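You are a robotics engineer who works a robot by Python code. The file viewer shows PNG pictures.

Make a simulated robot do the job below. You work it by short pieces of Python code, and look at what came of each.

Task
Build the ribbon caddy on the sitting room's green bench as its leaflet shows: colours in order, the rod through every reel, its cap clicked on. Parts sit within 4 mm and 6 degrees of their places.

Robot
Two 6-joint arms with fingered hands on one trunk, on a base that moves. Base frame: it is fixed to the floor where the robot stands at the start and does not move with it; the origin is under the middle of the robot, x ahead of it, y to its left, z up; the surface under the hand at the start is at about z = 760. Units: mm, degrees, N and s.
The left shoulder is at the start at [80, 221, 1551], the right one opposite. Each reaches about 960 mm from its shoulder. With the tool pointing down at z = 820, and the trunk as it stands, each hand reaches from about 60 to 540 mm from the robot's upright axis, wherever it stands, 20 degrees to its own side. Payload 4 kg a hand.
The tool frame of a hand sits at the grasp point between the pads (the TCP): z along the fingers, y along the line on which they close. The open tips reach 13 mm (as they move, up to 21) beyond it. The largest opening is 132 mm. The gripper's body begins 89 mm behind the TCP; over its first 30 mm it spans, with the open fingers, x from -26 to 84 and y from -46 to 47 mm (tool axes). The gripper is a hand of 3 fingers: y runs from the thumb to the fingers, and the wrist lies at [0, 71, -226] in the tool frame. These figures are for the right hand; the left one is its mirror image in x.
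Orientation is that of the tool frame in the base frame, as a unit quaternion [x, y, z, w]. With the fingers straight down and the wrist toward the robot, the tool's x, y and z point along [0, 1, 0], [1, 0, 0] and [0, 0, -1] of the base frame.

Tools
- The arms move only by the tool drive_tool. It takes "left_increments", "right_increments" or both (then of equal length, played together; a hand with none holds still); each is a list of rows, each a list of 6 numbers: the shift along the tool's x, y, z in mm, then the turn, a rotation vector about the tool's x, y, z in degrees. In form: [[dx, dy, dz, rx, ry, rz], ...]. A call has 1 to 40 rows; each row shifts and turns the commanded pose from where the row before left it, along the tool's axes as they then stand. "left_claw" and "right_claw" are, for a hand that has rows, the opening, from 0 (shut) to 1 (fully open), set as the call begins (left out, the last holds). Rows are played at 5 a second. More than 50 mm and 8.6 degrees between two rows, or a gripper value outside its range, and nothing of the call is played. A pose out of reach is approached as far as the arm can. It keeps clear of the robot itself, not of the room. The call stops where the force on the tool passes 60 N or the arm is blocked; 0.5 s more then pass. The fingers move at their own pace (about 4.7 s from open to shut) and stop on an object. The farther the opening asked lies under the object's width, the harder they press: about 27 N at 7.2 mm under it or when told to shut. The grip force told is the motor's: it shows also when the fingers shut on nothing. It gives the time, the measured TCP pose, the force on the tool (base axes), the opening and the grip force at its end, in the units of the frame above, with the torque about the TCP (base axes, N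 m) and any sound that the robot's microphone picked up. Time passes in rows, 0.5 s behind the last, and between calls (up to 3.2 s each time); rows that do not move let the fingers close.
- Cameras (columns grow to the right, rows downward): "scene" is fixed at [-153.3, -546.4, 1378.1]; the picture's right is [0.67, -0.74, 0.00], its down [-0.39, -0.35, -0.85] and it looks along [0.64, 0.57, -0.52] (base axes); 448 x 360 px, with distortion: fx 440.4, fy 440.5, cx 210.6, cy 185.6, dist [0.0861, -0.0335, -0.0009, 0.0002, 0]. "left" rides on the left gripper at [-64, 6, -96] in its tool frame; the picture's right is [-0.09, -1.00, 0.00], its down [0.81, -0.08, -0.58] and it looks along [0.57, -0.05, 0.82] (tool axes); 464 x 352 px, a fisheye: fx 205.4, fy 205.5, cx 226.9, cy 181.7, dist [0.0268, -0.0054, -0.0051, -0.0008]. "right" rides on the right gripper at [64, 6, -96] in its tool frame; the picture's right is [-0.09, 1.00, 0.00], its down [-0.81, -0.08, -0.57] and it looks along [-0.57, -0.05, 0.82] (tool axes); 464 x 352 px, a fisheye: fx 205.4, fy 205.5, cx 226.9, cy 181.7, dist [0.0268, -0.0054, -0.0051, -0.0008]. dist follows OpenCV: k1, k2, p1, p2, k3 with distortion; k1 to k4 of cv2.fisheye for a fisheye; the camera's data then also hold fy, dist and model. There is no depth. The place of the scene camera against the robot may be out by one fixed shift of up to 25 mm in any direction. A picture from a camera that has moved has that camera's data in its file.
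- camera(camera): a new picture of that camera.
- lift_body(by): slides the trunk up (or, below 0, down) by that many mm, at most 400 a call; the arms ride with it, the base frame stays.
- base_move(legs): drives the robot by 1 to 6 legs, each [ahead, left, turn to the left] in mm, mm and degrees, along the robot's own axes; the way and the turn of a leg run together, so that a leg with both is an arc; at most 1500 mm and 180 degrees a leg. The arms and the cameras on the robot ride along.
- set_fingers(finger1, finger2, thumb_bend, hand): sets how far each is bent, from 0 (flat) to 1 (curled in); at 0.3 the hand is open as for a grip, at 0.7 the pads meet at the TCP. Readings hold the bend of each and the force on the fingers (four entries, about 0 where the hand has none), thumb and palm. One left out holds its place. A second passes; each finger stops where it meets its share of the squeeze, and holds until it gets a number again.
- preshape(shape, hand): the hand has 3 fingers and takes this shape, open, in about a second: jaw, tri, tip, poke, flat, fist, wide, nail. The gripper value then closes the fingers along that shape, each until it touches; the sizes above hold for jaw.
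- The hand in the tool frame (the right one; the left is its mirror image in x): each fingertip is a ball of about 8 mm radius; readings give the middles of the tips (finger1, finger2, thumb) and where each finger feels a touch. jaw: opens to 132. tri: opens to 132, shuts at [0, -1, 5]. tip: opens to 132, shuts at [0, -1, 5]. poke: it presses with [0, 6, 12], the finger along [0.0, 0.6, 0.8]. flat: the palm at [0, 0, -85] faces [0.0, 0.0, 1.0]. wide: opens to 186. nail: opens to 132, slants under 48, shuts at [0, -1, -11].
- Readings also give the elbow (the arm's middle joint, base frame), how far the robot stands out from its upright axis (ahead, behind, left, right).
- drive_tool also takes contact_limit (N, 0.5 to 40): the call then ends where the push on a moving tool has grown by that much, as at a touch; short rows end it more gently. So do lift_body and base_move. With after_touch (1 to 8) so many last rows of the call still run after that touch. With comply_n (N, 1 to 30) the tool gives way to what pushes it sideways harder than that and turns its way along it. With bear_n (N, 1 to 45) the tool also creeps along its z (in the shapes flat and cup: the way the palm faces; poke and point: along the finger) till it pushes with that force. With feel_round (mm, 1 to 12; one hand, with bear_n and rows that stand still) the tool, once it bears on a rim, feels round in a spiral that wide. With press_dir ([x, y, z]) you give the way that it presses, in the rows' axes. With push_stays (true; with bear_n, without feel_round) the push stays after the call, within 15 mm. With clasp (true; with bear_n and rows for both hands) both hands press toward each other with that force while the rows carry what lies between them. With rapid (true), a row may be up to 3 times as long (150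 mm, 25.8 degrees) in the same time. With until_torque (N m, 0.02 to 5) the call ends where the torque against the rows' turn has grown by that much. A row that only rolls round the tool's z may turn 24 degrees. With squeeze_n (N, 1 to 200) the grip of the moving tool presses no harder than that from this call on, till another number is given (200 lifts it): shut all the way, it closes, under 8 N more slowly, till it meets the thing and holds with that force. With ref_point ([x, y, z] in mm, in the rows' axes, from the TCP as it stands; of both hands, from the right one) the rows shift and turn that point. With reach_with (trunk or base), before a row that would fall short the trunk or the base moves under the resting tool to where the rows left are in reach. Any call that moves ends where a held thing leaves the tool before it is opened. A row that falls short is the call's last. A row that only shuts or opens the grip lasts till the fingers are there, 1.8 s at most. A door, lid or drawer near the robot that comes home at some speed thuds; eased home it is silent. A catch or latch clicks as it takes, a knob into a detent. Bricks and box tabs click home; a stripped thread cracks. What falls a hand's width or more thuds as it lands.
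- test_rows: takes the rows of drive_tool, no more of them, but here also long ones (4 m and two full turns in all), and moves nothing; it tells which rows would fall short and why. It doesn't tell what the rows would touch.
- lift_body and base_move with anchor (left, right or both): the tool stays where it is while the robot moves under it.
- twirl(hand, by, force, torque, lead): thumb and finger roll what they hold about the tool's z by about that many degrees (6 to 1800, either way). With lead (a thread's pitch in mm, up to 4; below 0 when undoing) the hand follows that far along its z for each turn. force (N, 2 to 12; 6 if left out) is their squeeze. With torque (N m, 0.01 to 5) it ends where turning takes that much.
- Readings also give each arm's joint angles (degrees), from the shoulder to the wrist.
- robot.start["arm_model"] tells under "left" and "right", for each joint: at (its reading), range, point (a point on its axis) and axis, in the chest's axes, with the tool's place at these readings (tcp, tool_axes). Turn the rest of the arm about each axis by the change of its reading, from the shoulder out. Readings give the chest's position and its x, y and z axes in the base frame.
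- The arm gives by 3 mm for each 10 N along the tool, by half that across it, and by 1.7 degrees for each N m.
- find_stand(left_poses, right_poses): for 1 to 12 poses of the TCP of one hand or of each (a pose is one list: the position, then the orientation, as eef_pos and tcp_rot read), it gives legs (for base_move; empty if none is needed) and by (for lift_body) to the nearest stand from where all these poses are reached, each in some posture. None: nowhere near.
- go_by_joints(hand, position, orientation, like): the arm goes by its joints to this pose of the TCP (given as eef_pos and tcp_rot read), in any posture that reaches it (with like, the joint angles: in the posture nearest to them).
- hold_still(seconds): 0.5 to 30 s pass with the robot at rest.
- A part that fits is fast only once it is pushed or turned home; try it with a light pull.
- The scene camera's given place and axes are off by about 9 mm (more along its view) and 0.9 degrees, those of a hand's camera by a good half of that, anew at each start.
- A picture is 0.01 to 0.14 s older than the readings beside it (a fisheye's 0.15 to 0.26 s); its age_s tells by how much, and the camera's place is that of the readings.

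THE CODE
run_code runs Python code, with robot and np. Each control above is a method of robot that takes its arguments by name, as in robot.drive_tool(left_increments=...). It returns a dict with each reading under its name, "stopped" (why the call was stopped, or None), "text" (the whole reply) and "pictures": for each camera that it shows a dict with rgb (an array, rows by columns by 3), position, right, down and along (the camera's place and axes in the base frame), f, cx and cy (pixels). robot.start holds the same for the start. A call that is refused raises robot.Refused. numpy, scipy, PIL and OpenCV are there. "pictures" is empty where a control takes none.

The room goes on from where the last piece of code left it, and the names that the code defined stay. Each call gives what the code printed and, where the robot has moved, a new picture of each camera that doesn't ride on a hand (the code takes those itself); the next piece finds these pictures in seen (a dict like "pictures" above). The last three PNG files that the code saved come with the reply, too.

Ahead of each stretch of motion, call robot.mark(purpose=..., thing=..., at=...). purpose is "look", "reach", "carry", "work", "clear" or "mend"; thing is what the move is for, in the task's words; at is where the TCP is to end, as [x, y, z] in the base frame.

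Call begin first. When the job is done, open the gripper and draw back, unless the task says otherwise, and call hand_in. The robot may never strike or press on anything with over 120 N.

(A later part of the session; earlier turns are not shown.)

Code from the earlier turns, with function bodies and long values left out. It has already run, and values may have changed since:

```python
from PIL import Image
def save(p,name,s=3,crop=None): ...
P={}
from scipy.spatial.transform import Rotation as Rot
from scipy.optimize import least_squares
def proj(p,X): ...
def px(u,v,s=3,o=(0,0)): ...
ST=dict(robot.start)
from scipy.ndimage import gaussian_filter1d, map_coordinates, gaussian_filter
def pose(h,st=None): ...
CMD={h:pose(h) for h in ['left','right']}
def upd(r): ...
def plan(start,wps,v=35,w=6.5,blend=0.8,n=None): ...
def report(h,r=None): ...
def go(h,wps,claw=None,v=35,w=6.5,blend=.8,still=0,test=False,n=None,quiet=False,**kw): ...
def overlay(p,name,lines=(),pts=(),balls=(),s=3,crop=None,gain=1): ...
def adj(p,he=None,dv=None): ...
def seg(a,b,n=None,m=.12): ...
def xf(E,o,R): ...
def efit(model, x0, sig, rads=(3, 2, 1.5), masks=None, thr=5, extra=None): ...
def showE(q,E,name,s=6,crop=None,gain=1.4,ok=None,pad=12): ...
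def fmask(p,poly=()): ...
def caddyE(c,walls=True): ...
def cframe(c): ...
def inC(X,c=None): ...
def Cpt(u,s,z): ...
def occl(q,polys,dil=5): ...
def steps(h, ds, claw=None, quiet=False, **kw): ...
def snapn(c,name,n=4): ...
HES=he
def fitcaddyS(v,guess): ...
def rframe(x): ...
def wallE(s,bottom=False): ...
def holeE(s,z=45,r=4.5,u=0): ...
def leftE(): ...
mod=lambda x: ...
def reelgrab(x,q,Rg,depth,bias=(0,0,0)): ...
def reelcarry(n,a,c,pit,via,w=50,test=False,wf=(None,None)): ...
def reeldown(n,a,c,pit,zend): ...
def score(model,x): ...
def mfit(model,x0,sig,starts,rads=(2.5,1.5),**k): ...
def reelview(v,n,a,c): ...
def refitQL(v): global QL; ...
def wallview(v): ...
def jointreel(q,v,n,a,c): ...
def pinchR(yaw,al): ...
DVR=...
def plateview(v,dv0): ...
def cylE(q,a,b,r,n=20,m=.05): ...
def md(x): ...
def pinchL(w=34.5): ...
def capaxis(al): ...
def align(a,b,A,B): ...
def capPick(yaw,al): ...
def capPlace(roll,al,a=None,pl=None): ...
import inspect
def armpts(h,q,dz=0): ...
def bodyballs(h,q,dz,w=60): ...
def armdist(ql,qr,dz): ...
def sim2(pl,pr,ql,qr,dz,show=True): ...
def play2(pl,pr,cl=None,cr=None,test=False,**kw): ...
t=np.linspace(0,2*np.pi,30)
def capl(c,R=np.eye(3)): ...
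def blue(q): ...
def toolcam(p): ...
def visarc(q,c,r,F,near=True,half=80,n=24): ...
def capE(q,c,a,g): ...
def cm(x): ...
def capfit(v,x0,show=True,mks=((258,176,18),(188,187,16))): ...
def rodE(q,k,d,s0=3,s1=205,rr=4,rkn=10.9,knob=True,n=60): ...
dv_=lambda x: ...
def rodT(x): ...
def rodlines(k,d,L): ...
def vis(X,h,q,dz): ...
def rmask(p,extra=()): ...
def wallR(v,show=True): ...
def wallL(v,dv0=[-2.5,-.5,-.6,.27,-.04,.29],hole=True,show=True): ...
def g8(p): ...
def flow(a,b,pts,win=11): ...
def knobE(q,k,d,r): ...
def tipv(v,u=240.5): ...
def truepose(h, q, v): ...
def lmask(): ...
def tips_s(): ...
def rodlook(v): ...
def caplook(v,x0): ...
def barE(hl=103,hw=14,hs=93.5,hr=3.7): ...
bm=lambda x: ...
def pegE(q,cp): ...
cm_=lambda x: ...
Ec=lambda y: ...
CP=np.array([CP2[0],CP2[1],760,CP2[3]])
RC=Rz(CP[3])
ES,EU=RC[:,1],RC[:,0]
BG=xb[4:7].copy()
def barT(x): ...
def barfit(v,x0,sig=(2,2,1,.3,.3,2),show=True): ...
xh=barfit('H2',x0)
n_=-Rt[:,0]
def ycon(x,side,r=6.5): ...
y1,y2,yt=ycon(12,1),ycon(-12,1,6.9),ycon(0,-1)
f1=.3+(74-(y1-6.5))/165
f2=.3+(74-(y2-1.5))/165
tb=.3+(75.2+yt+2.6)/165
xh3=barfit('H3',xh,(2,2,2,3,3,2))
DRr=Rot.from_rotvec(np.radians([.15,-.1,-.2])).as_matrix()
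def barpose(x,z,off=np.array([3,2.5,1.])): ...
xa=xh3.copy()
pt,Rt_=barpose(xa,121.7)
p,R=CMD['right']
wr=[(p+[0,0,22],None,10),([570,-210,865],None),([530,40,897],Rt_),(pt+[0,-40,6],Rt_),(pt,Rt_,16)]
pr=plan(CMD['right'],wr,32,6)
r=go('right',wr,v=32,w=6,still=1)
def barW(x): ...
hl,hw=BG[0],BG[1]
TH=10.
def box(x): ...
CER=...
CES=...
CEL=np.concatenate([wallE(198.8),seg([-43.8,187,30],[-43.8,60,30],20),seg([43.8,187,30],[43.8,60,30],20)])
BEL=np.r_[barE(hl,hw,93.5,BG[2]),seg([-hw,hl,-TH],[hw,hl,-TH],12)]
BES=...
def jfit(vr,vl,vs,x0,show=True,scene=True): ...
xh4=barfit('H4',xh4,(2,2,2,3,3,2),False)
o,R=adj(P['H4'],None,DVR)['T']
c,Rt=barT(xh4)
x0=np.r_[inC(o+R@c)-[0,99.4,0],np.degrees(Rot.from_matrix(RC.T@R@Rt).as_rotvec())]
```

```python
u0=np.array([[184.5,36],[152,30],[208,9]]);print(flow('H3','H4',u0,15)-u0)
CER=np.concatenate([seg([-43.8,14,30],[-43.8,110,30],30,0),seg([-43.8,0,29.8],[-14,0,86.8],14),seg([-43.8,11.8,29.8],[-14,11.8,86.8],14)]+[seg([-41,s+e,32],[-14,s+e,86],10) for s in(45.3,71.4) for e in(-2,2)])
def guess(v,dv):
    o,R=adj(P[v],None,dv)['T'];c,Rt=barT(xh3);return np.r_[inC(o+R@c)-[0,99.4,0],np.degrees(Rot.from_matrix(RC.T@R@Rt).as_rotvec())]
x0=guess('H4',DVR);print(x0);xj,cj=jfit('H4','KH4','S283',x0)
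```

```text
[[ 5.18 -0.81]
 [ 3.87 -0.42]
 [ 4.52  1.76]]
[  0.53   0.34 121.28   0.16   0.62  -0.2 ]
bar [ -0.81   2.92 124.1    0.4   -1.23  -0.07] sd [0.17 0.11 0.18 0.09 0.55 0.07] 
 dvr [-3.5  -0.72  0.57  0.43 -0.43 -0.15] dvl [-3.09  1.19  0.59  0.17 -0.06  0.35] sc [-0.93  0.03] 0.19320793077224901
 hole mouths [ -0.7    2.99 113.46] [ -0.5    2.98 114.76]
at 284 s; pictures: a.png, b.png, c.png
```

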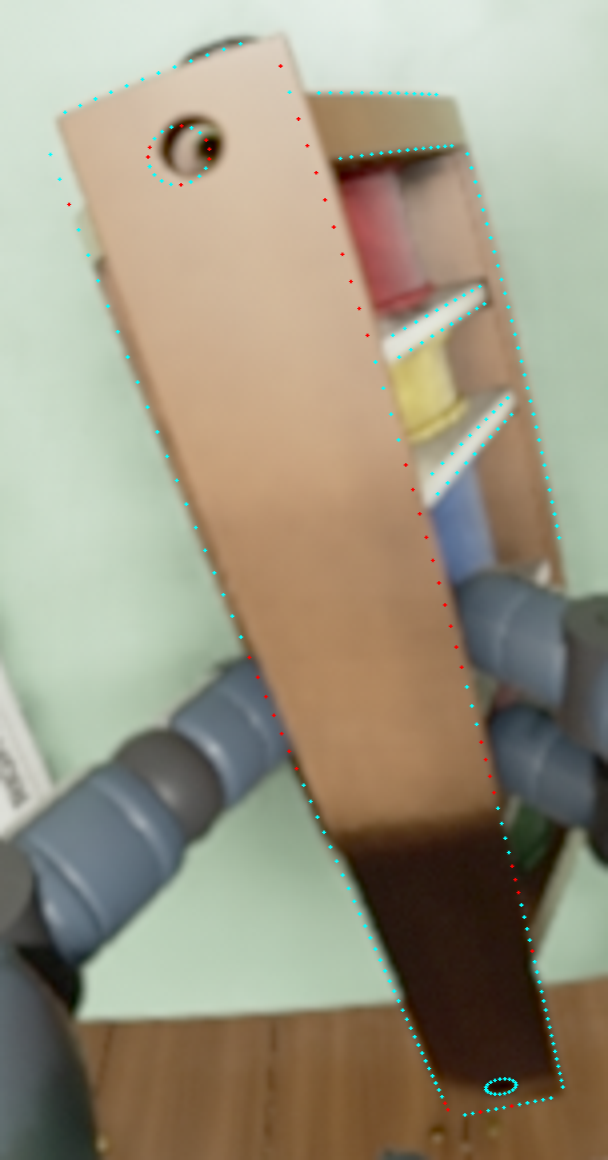

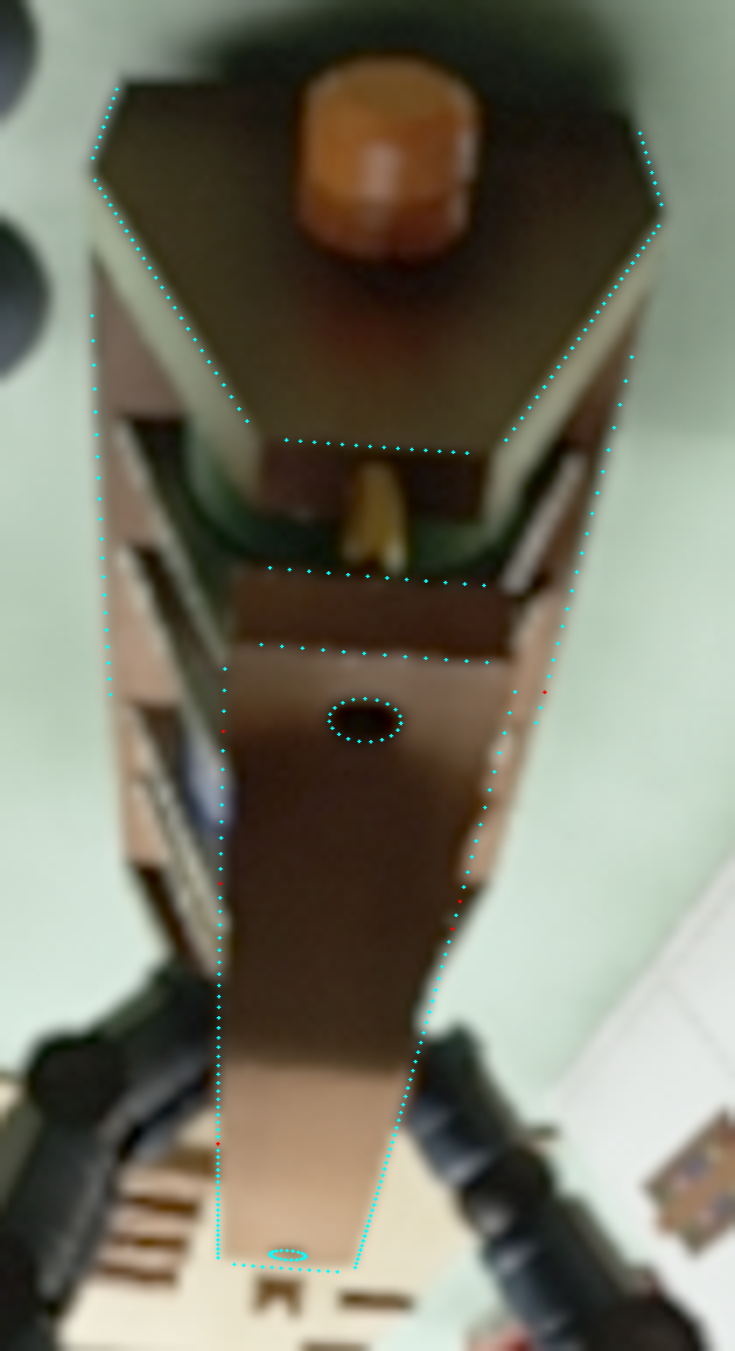

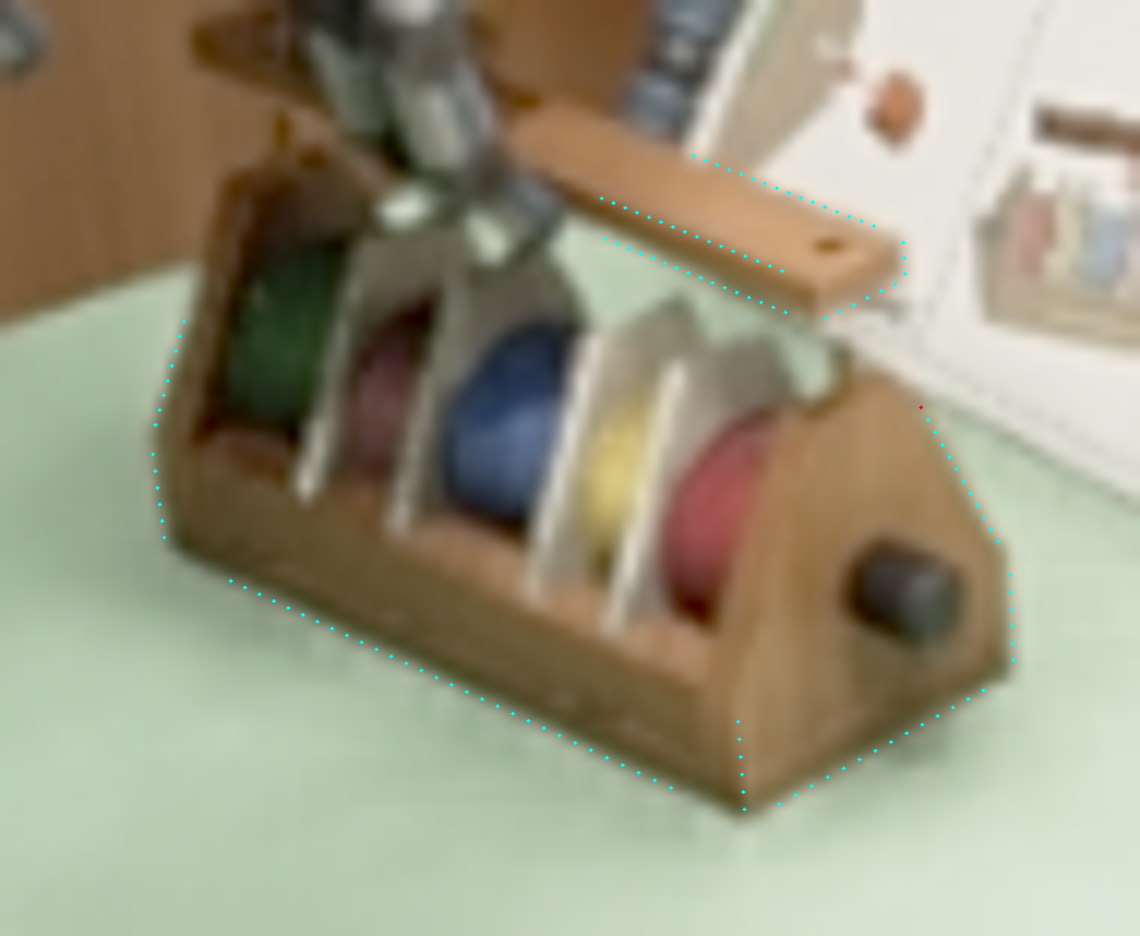

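```python
def jfit(vr,vl,vs,x0,pts,show=True,scene=True,dvr=None):
    pr_,pl_,ps_=P[vr],P[vl],P[vs]
    BER=barE(hl,hw,93.5,BG[2]+.15);BER=BER[~((BER[:,0]>13.9)&(BER[:,1]>-88)&(BER[:,1]<25))]
    def cams(x): return adj(pr_,None,x[6:12]),adj(pl_,None,x[12:18]),adj(ps_,HES+np.r_[x[18:20],0,0,0,0])
    def m(x):
        a,b,c=cams(x);C=cframe(CP);W=barW(x)
        return [(a,xf(BER,*W)),(a,xf(CER,*C)),(b,xf(BEL,*W)),(b,xf(CEL,*C))]+([(c,xf(BES,*W)),(c,xf(CES,*C))] if scene else [])
    xi=np.r_[x0,DVR if dvr is None else dvr,-2.9,.3,.2,.22,-.04,.3,-.9,0];sg=np.array([4,4,4,3,3,3]+[1.5,1.5,1.2,.2,.2,.2]+[1,1,1,.12,.12,.12]+[3,3])
    def ex(x):
        cs=cams(x);o,R=barW(x);return np.concatenate([np.zeros(0)]+[(proj(cs[i],o+R@np.array(X,float))-u)/.3 for i,X,u in pts])
    if pts:
        s=least_squares(lambda y:np.r_[ex(np.r_[y,xi[6:]]),(y-x0)/sg[:6]],x0);xi[:6]=s.x;print('init',s.x,np.round(ex(xi)*.3,1))
    a,b,c=cams(xi);mks=[fmask(pr_),fmask(pr_)|occl(a,[box(xi)],5),None,occl(b,[box(xi)],5),None,None]
    x=efit(m,xi,sg,rads=(2.5,2,1.5),masks=mks,thr=3,extra=ex)
    print('bar',x[:6],'sd',efit.sd[:6],'\n dvr',x[6:12],'dvl',x[12:18],'sc',x[18:],efit.res,np.round(ex(x)*.3,1));o,R=barW(x)
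    print(' hole mouths',inC(o+R@[0,-93.5,-TH])-[0,5.9,0],inC(o+R@[0,93.5,-TH])-[0,192.9,0])
    M=m(x)
    if show:
        for i,nm,s in((0,'a.png',4),(2,'b.png',7),(4,'c.png',12))[:3 if scene else 2]: showE(M[i][0],np.r_[M[i][1],M[i+1][1]],nm,s=s,gain=1.7,ok=np.r_[efit.M[i][2],efit.M[i+1][2]])
    return x,cams(x)
pts=[(0,[0,-93.5,0],px(555,109,3)),(0,[0,93.5,0],px(786,813,3)),(1,[0,93.5,0],px(509,810,7,(150,130))),(2,[0,-93.5,0],px(722,339,8,(70,100)))]
xj,cj=jfit('H4','KH4','S283',x0,pts)
def pegl(s): return [Cpt(0,s,z)+np.c_[r*np.cos(t),r*np.sin(t),0*t] for r,z in((3,86.8),(2,99.7))]
Image.fromarray(np.hstack([overlay(cj[0],None,lines=l,s=20,crop=(170,20,202,52),gain=1.8) for l in((),pegl(5.9))])).save('c.png')
```

```text
init [ -1.51   0.64 123.    -0.22   0.62  -0.68] [-0.3 -0.4  0.8  0.5  0.5 -0.5 -0.6  0.6]
bar [ -0.97   2.9  123.93   0.54  -0.45  -0.12] sd [0.16 0.11 0.17 0.09 0.56 0.07] 
 dvr [-2.91 -0.05  1.32  0.01 -0.2   0.24] dvl [-3.07  1.21  0.7   0.18 -0.09  0.28] sc [-1.12  0.21] 0.16905398846291164 [-0.2  0.3 -0.   0.3  0.3  0.2 -0.7  0.2]
 hole mouths [ -1.08   3.   113.05] [ -0.7    2.99 114.81]
at 284 s; pictures: a.png, b.png, c.png
```

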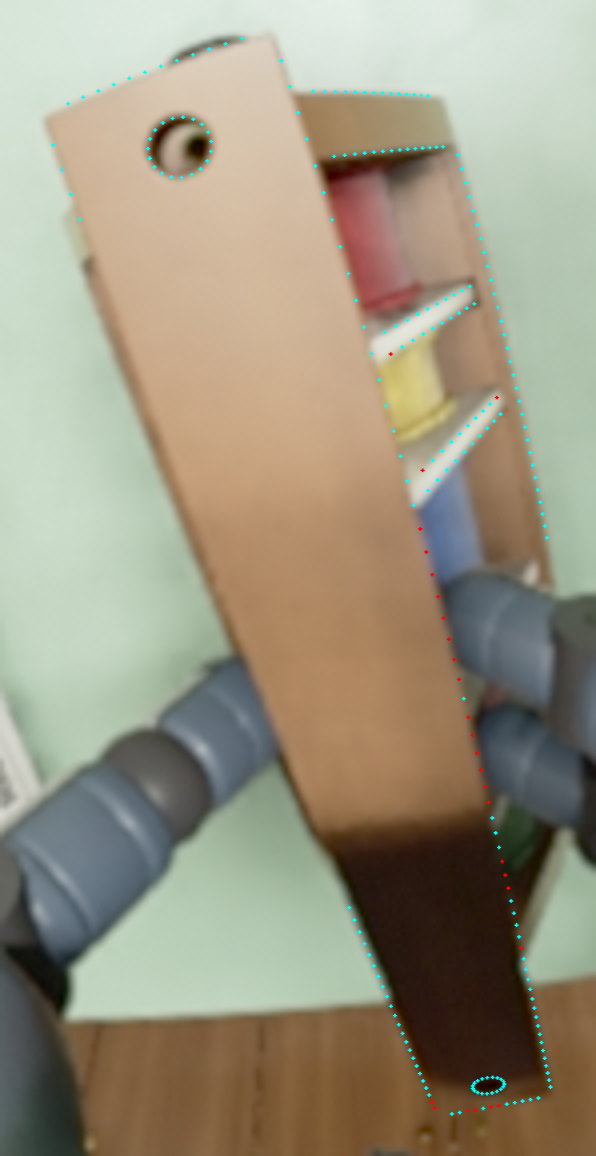

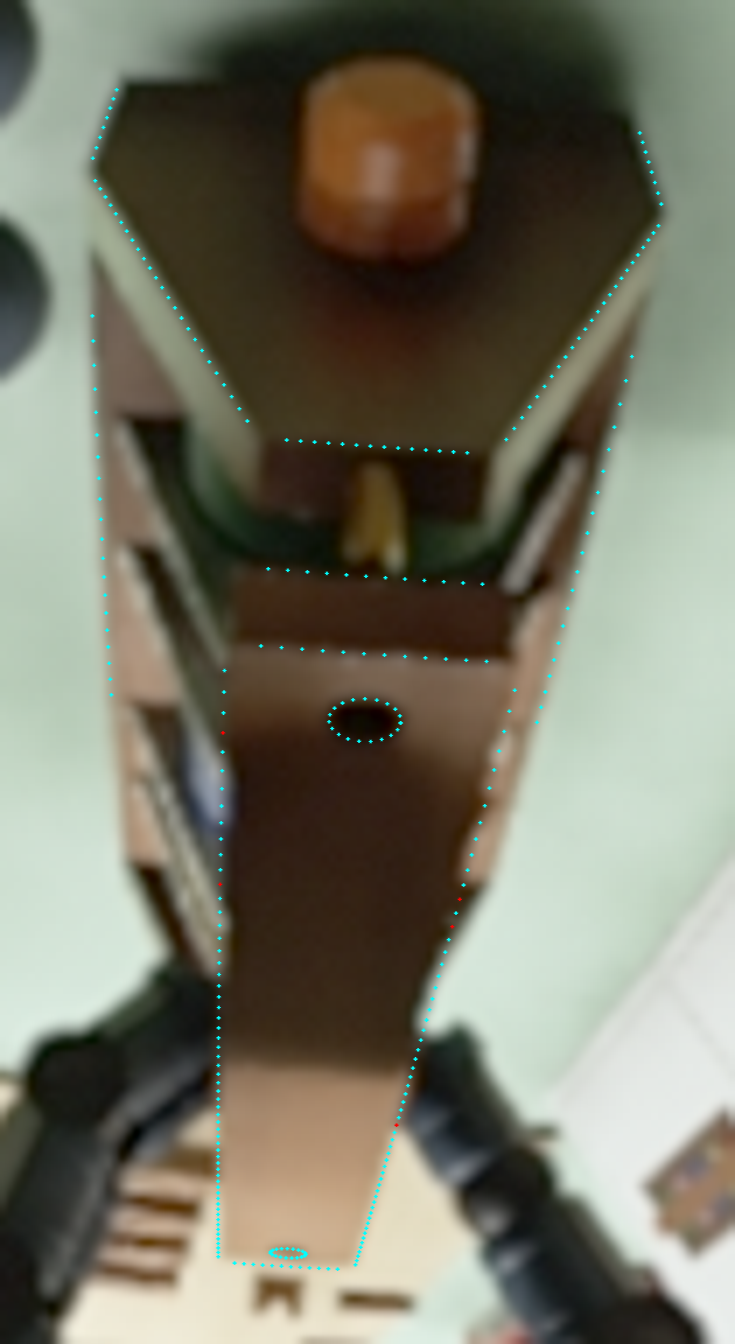

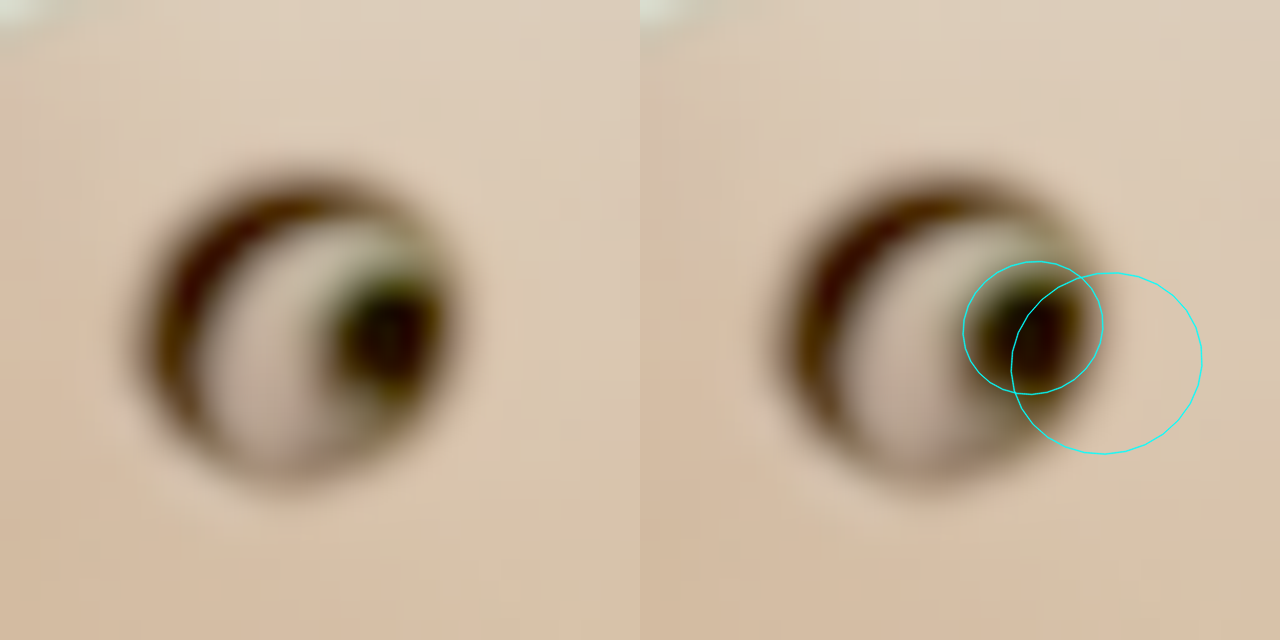

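```python
def barmove(x,z,kr=(.6,0,1)):
    p,R=CMD['right'];o,_=barW(x);D=RC@Rot.from_rotvec(-np.radians(x[3:6]*kr)).as_matrix()@RC.T;return Cpt(0,99.4,z)+D@(p-o),D@R
pt,Rt_=barmove(xj,112.3)
r=go('right',[(pt,Rt_)],v=5,blend=.5,still=2)
for c_,v in(('right','H5'),('left','KH5'),('scene','S285')):snapn(c_,v)
def track(pts,a,b,pred,cams_):
    out=[]
    for i,X,u in pts:
        o,R=barW(pred);g=u if i==0 else proj(cams_[i],o+R@np.array(X,float))
        im=gaussian_filter(np.array(P[b[i]]['rgb'],float).sum(-1),1.0)
        if i==0: out.append((i,X,flow(a[i],b[i],[u],21 if X[1]<0 else 9)[0].astype(float)))
        else:
            gu,gv=np.meshgrid(np.arange(-3,3.01,.1)+g[0],np.arange(-3,3.01,.1)+g[1]) if i==1 else np.meshgrid(np.arange(-1.5,1.51,.1)+g[0],np.arange(-1.5,1.51,.1)+g[1]);k=np.argmin(map_coordinates(im,[gv,gu],order=3));out.append((i,X,np.array([gu.flat[k],gv.flat[k]])))
    return out
x0=np.array([0,0,112.3,.2,-.4,0]);pts5=track(pts,('H4','KH4','S283'),('H5','KH5','S285'),x0,cj);print([u for _,_,u in pts5])
xj5,cj5=jfit('H5','KH5','S285',x0,pts5[1:],dvr=np.array([-2.9,-.5,.8,.05,-.2,.05]))
Image.fromarray(np.hstack([overlay(cj5[0],None,lines=l,s=20,crop=(170,20,202,52),gain=1.8) for l in((),pegl(5.9))])).save('c.png')
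```

```text
right t 284.8 pos [519.3 313.4 872.6] err [ 0.65 -1.12  1.3 ] rerr [ 0.1  -0.03 -0.25] F [-0.3, 0.1, -1.2] T [0.0, 0.02, -0.01] w 25.3 g 10.7 ff [7.3, 3.5, 0.0, 0.0, 10.8, 0.0] stop None
   > left_mean force: [-0.19, 0.04, 0.17]
   > right_mean force: [0.18, -0.38, -0.21]
   > right_touch: [[10.3, 14.9, 6.8], [-12.5, 19.8, 4.9], [1.2, -10.3, 5.5]]
   > right joints allow a turn about the tool's z of: [10.0, -50.0]
[array([184.37,  35.36]), array([261.79, 271.01]), array([223.43, 236.78]), array([160.87, 146.04])]
init [  0.19  -1.68 113.09   0.09  -0.4   -0.01] [ 0.1 -0.   0.1  0.   0.   0. ]
bar [  0.16  -1.14 113.     0.17  -0.95  -0.09] sd [0.15 0.1  0.17 0.09 0.6  0.07] 
 dvr [-2.66 -0.86  1.59 -0.06 -0.14  0.26] dvl [-3.07  0.94  0.48  0.2  -0.15  0.27] sc [-1.    0.06] 0.1570597872503793 [-0.1 -0.   0.4 -0.2 -0.1  0. ]
 hole mouths [  0.18  -1.11 102.73] [  0.47  -1.11 103.28]
at 285 s; pictures: scene, a.png, b.png, c.png
```

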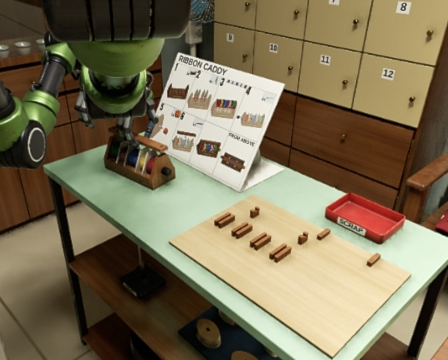

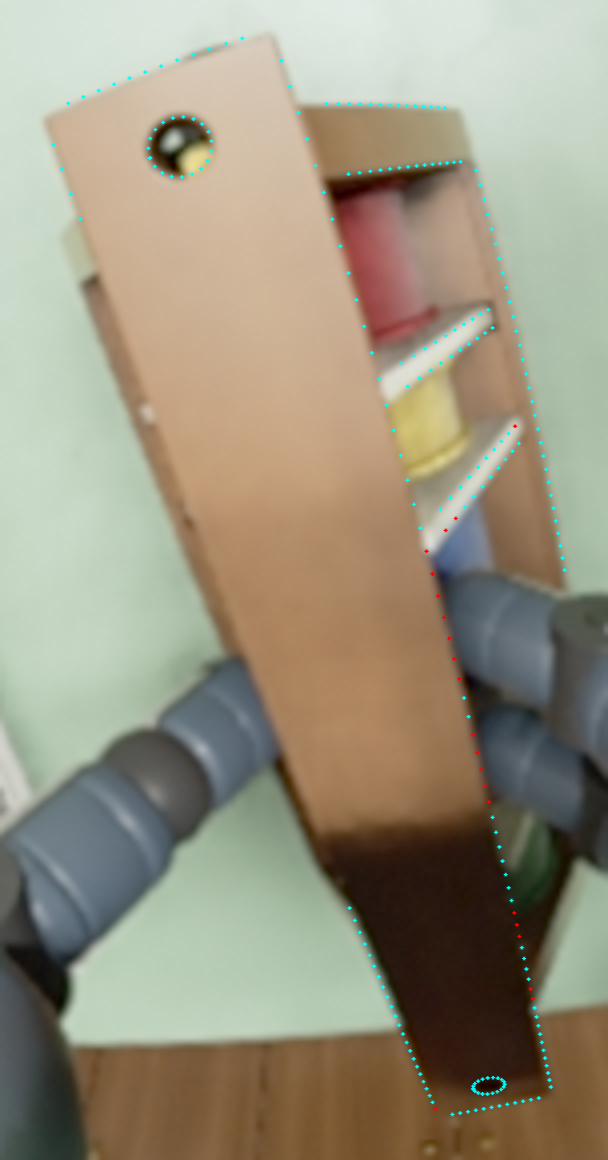

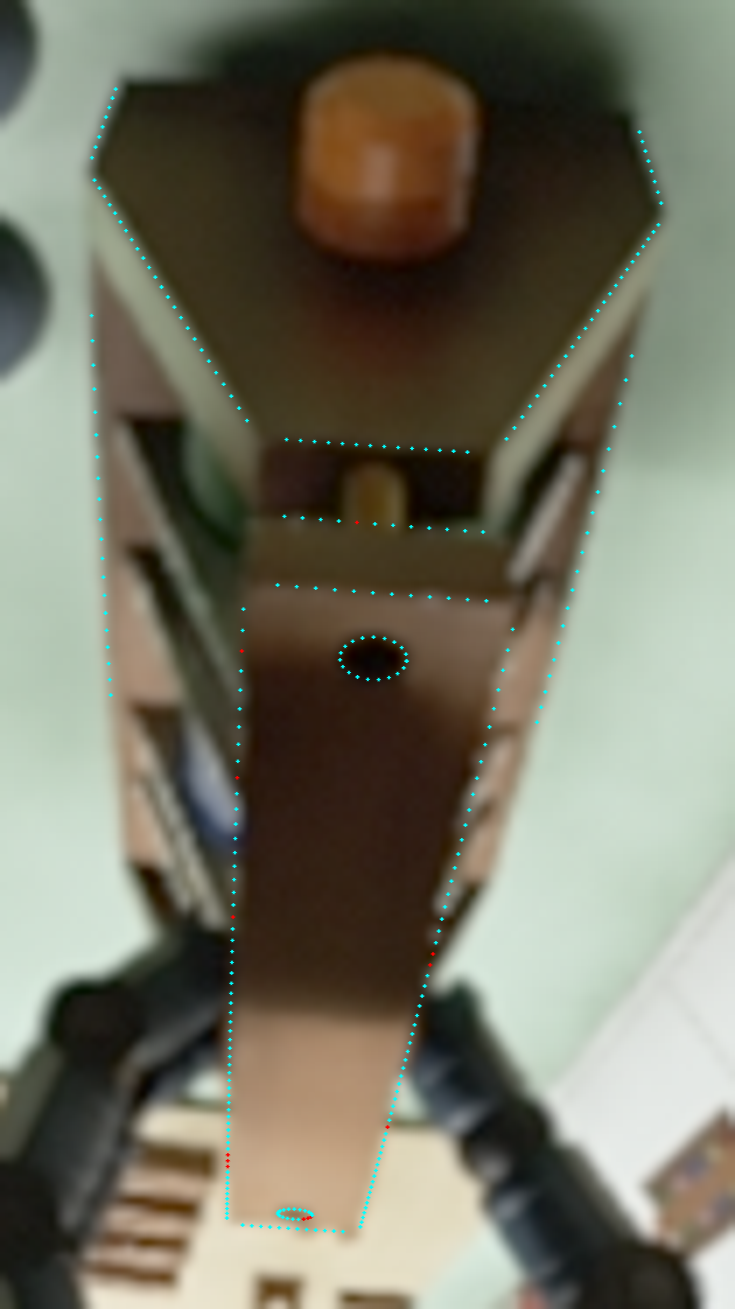

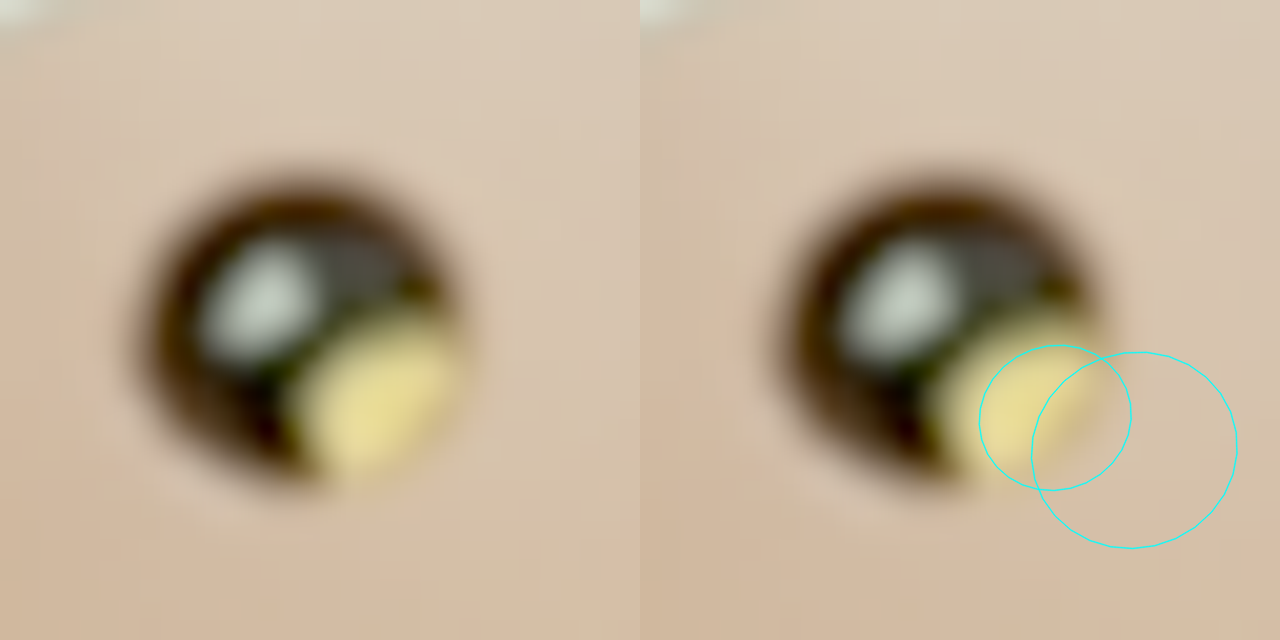

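```python
pH0=CMD['right'][0].copy()
r=steps('right',[ES*.8-EU*.25-[0,0,.6],[0,0,-1],[0,0,-1.2],[0,0,-1.2],[0,0,-1.5]]+[[0,0,-2]]*6,contact_limit=4)
print('down',pH0-CMD['right'][0])
for c_,v in(('right','H6'),('left','KH6'),('scene','S288')):snapn(c_,v)
x0=np.array([0,0,113-(pH0[2]-pose('right')[0][2]),.1,-.4,0]);pts6=track(pts5,('H5','KH5','S285'),('H6','KH6','S288'),x0,cj5)
xj6,cj6=jfit('H6','KH6','S288',x0,[],dvr=np.array([-2.8,-.8,1.2,0,-.15,.15]))
Image.fromarray(np.hstack([overlay(cj6[0],None,lines=l,s=20,crop=(170,20,202,52),gain=1.8) for l in((),pegl(5.9))])).save('a.png')
```

```text
right t 287.4 pos [518.7 314.8 855.8] err [ 0.34 -0.5   2.  ] rerr [ 0.1  -0.03 -0.09] F [0.1, 1.0, 2.5] T [0.02, 0.05, 0.03] w 25.3 g 11.4 ff [7.4, 3.4, 0.0, 0.1, 11.0, 0.0] stop None
   > right_touch: [[9.5, 14.7, 7.0], [-13.0, 20.0, 5.9], [1.2, -11.4, 5.3]]
   > right joints allow a turn about the tool's z of: [10.0, -50.0]
down [ 0.29 -0.79 17.5 ]
bar [ 0.31  0.25 97.91  0.22 -0.17 -0.02] sd [0.14 0.1  0.18 0.1  0.62 0.07] 
 dvr [-2.28 -0.54  3.21 -0.04 -0.3   0.27] dvl [-2.88  0.97  0.31  0.26 -0.07  0.34] sc [-0.99  0.1 ] 0.14983071670656326 []
 hole mouths [ 0.3   0.29 87.55] [ 0.37  0.29 88.26]
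at 287 s; pictures: scene, b.png, c.png, a.png
```

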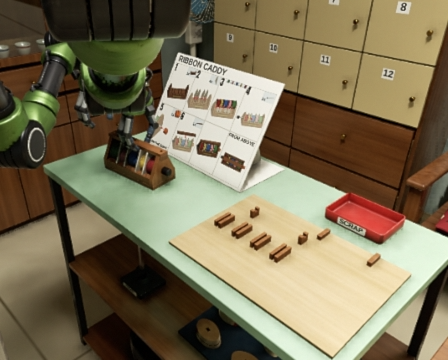

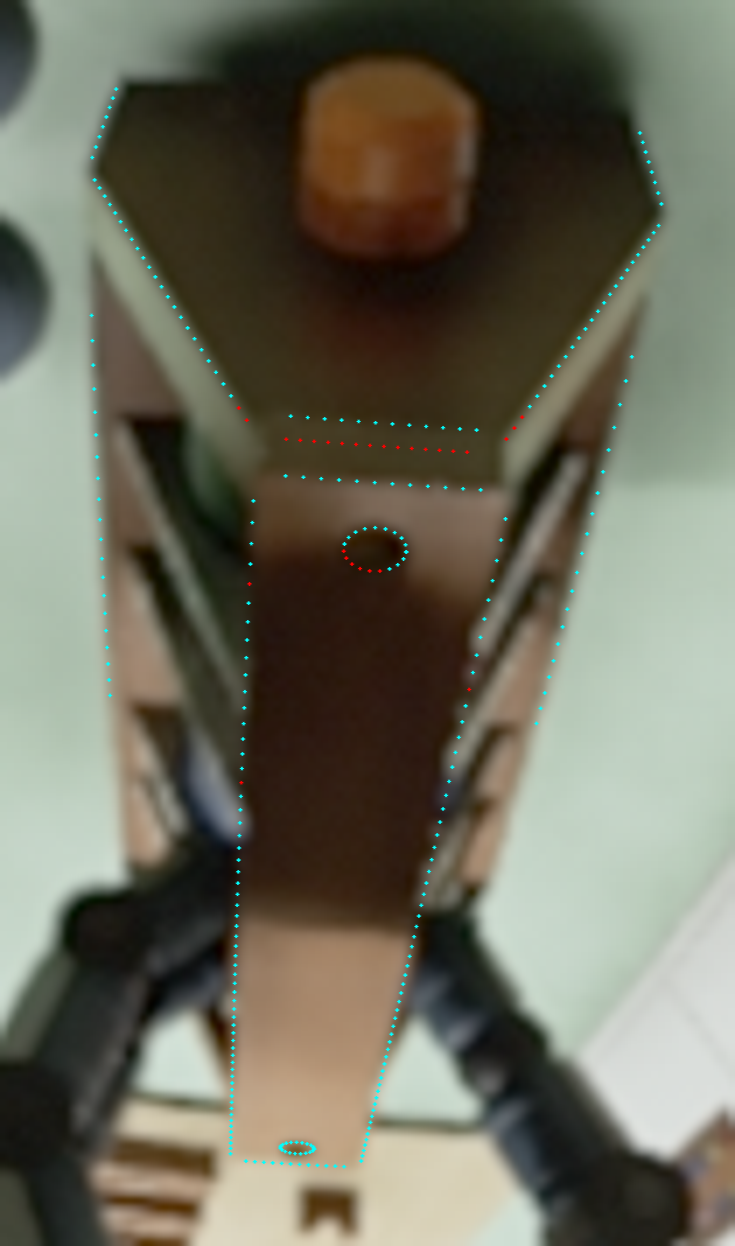

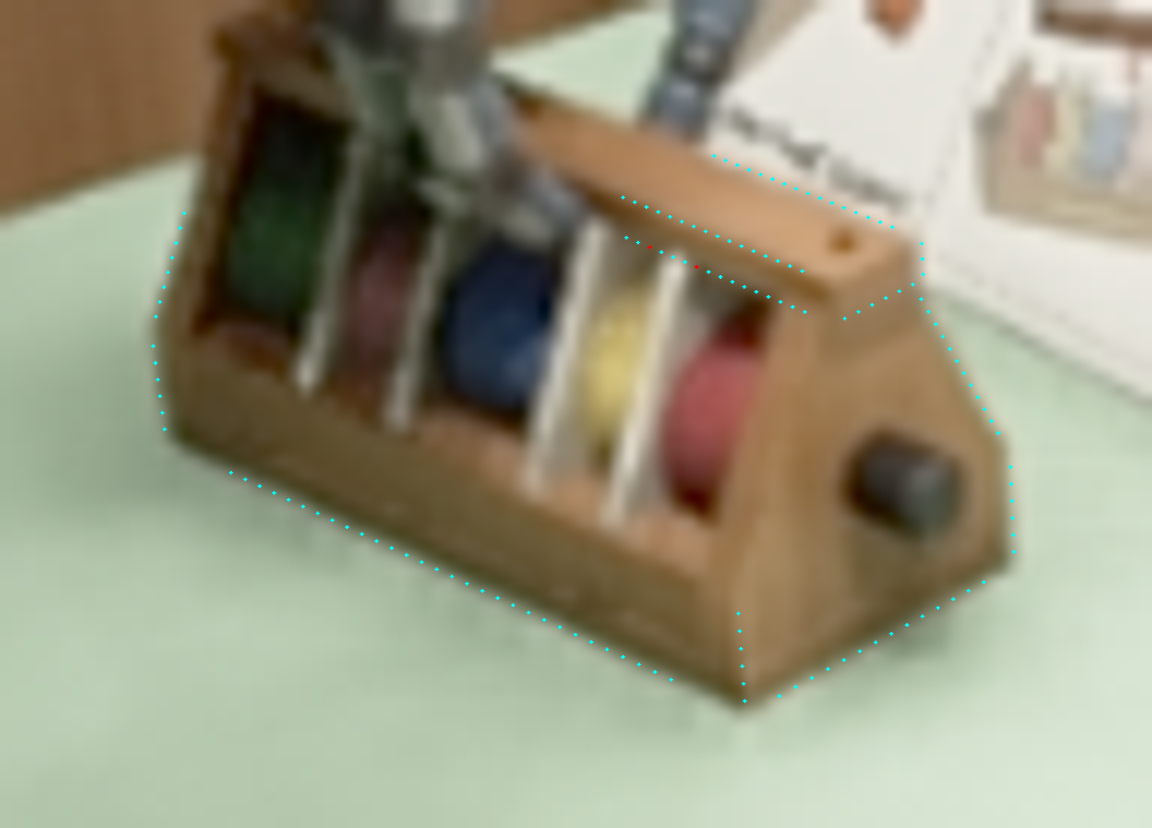

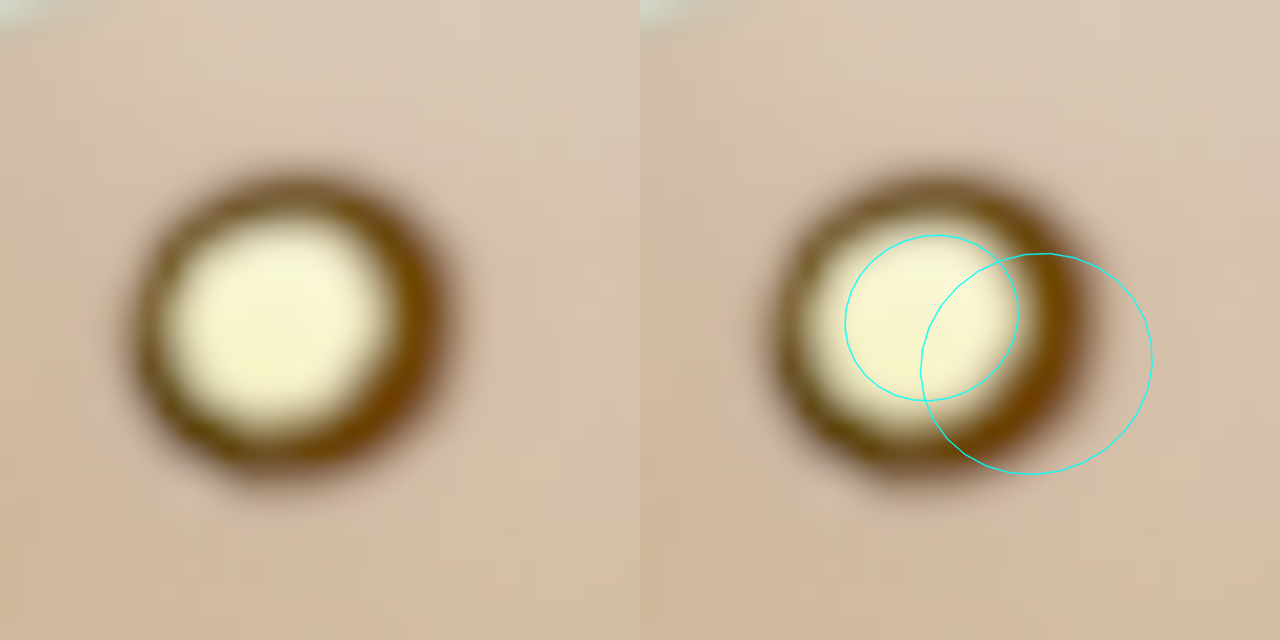

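```python
robot.mark(purpose='work',thing='handle',at=[float(x) for x in CMD['right'][0]])
r=steps('right',[[0,0,-1]]*8+[[0,0,0]]*2,contact_limit=11)
print(ST['right_fingertips'])
for c_,v in(('right','H7'),('left','KH7'),('scene','S290')):snapn(c_,v)
xj7,cj7=jfit('H7','KH7','S290',xj6[:6]-[0,0,.6,0,0,0],[],dvr=np.array([-2.5,-.6,1.5,0,-.15,.15]),show=False)
u0=np.array([[208,213.5],[242.5,215.5],[204.5,309],[222,310]]);print(np.round(flow('KH6','KH7',u0,9)-u0,2))
Image.fromarray(np.hstack([overlay(adj(P[v]),None,s=12,crop=(198,190,254,240),gain=2.5) for v in('KH6','KH7')])).save('b.png')
Image.fromarray(np.hstack([overlay(adj(P[v]),None,s=20,crop=(170,20,202,52),gain=1.2) for v in('H6','H7')])).save('a.png')
```

```text
right t 289.3 pos [518.6 314.8 845.8] err [ 0.24 -0.5  -0.  ] rerr [ 0.1  -0.03 -0.09] F [-1.0, -0.1, -0.7] T [-0.02, -0.01, -0.01] w 15.8 g 0.0 ff [0.3, 0.0, 0.0, 0.0, 0.0, 0.0] stop stopped in row 9 (right hand): the held thing left the tool; the commanded pose is now the measured one
   > right joints allow a turn about the tool's z of: [0.0, -50.0]
   > stopped in row 9 (right hand): the held thing left the tool; the commanded pose is now the measured one
sync [-0.17 -0.15  0.68] [-0.   -0.   -0.12] rms 0.27970969392733075
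[[12.7, 7.8, 3.9], [-11.5, 24.1, 5.1], [0.0, -20.2, 5.2]]
bar [ 2.32  0.72 97.21  1.48  8.13  0.59] sd [0.14 0.16 0.23 0.12 0.59 0.08] 
 dvr [-0.91 -0.16  2.15 -0.   -0.42  0.53] dvl [-2.59  1.06  1.2   0.22 -0.12  0.64] sc [ 0.18 -0.86] 0.23539612891193112 []
 hole mouths [ 1.7   1.   84.84] [ 0.11  0.93 89.78]
[[-1.8   1.59]
 [ 0.1  -1.28]
 [ 0.21  0.56]
 [-0.11  2.78]]
at 289 s; pictures: scene, b.png, a.png
```

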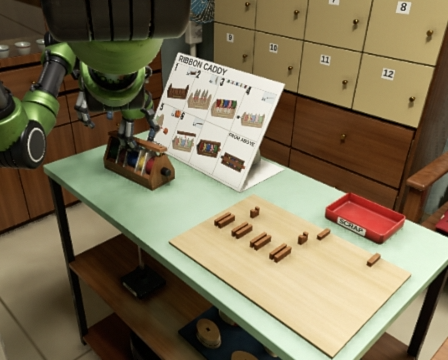

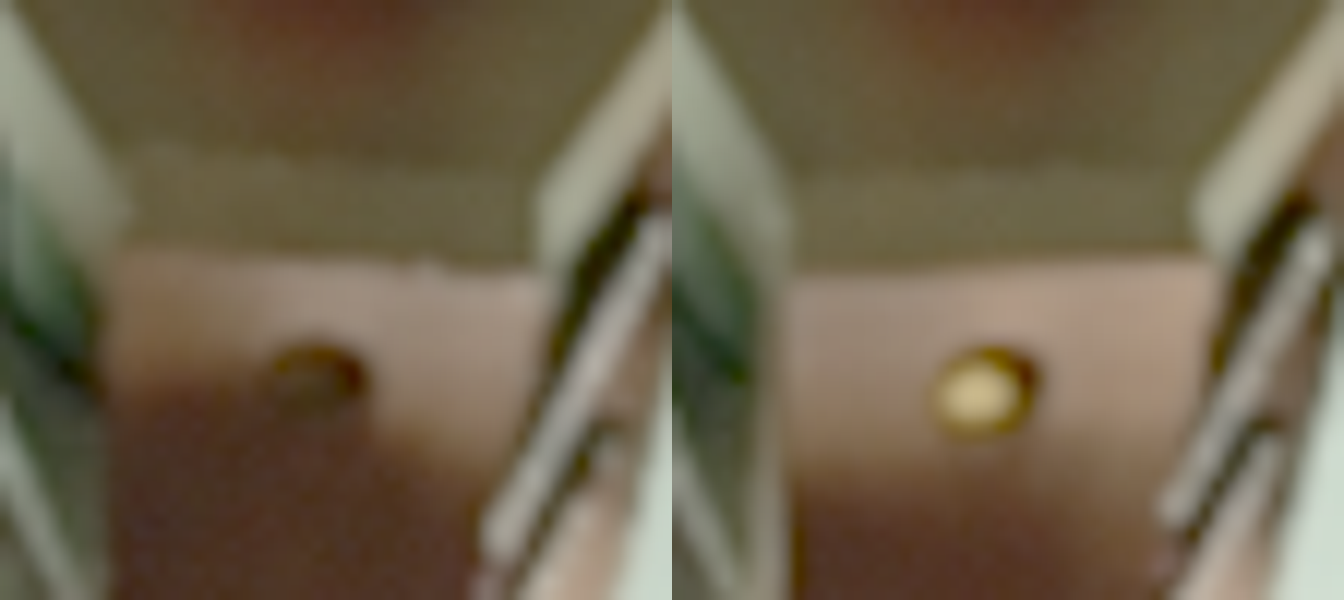

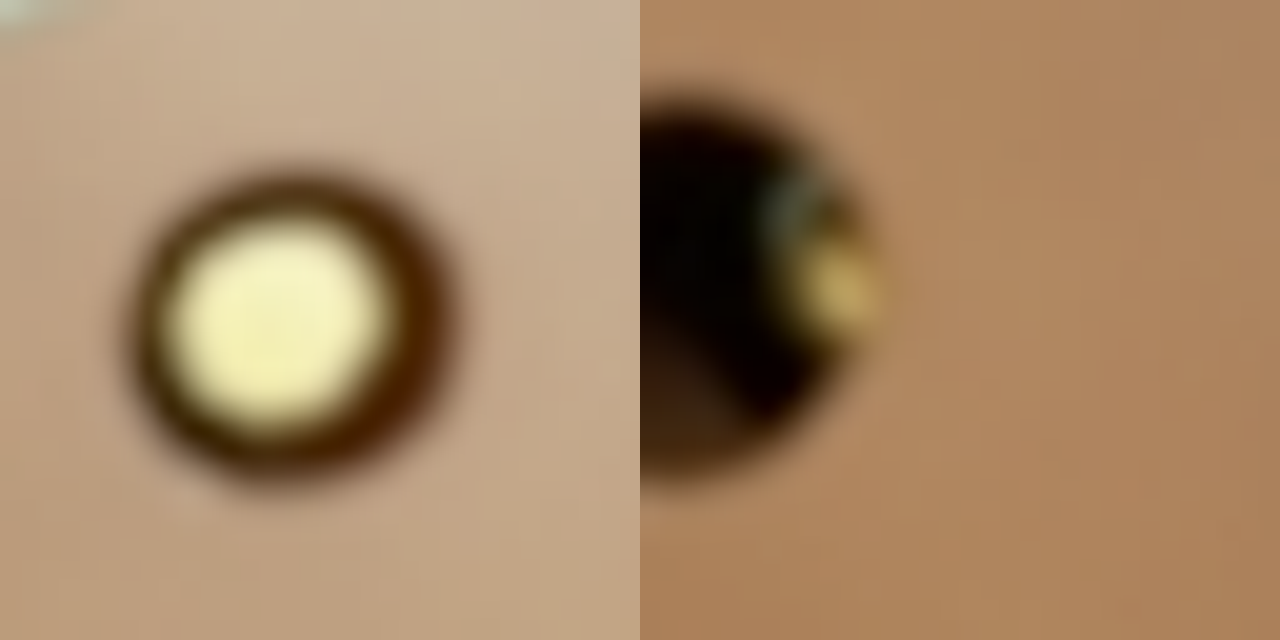

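```python
for c_,v in(('right','H7'),('left','KH7'),('scene','S290')):snapn(c_,v)
save(P['H7'],'a.png',3);overlay(adj(P['KH7']),'b.png',s=7,crop=(150,130,300,340),gain=1.5);overlay(adj(P['S290']),'c.png',s=14,crop=(95,120,185,195),gain=1.4)
print(r['text'][-300:])
```

```text
ot x, y, heading: [-0.4, -2.5, 0.0]
stands out: [583.0, 290.0, 567.0, 319.0]
chest position: [2.2, 2.0, 1342.8]
chest axes: [[1.0, 0.0001, -0.0023], [-0.0001, 1.0, -0.0022], [0.0023, 0.0022, 1.0]]
stopped in row 9 (right hand): the held thing left the tool; the commanded pose is now the measured one
at 289 s; pictures: a.png, b.png, c.png
```

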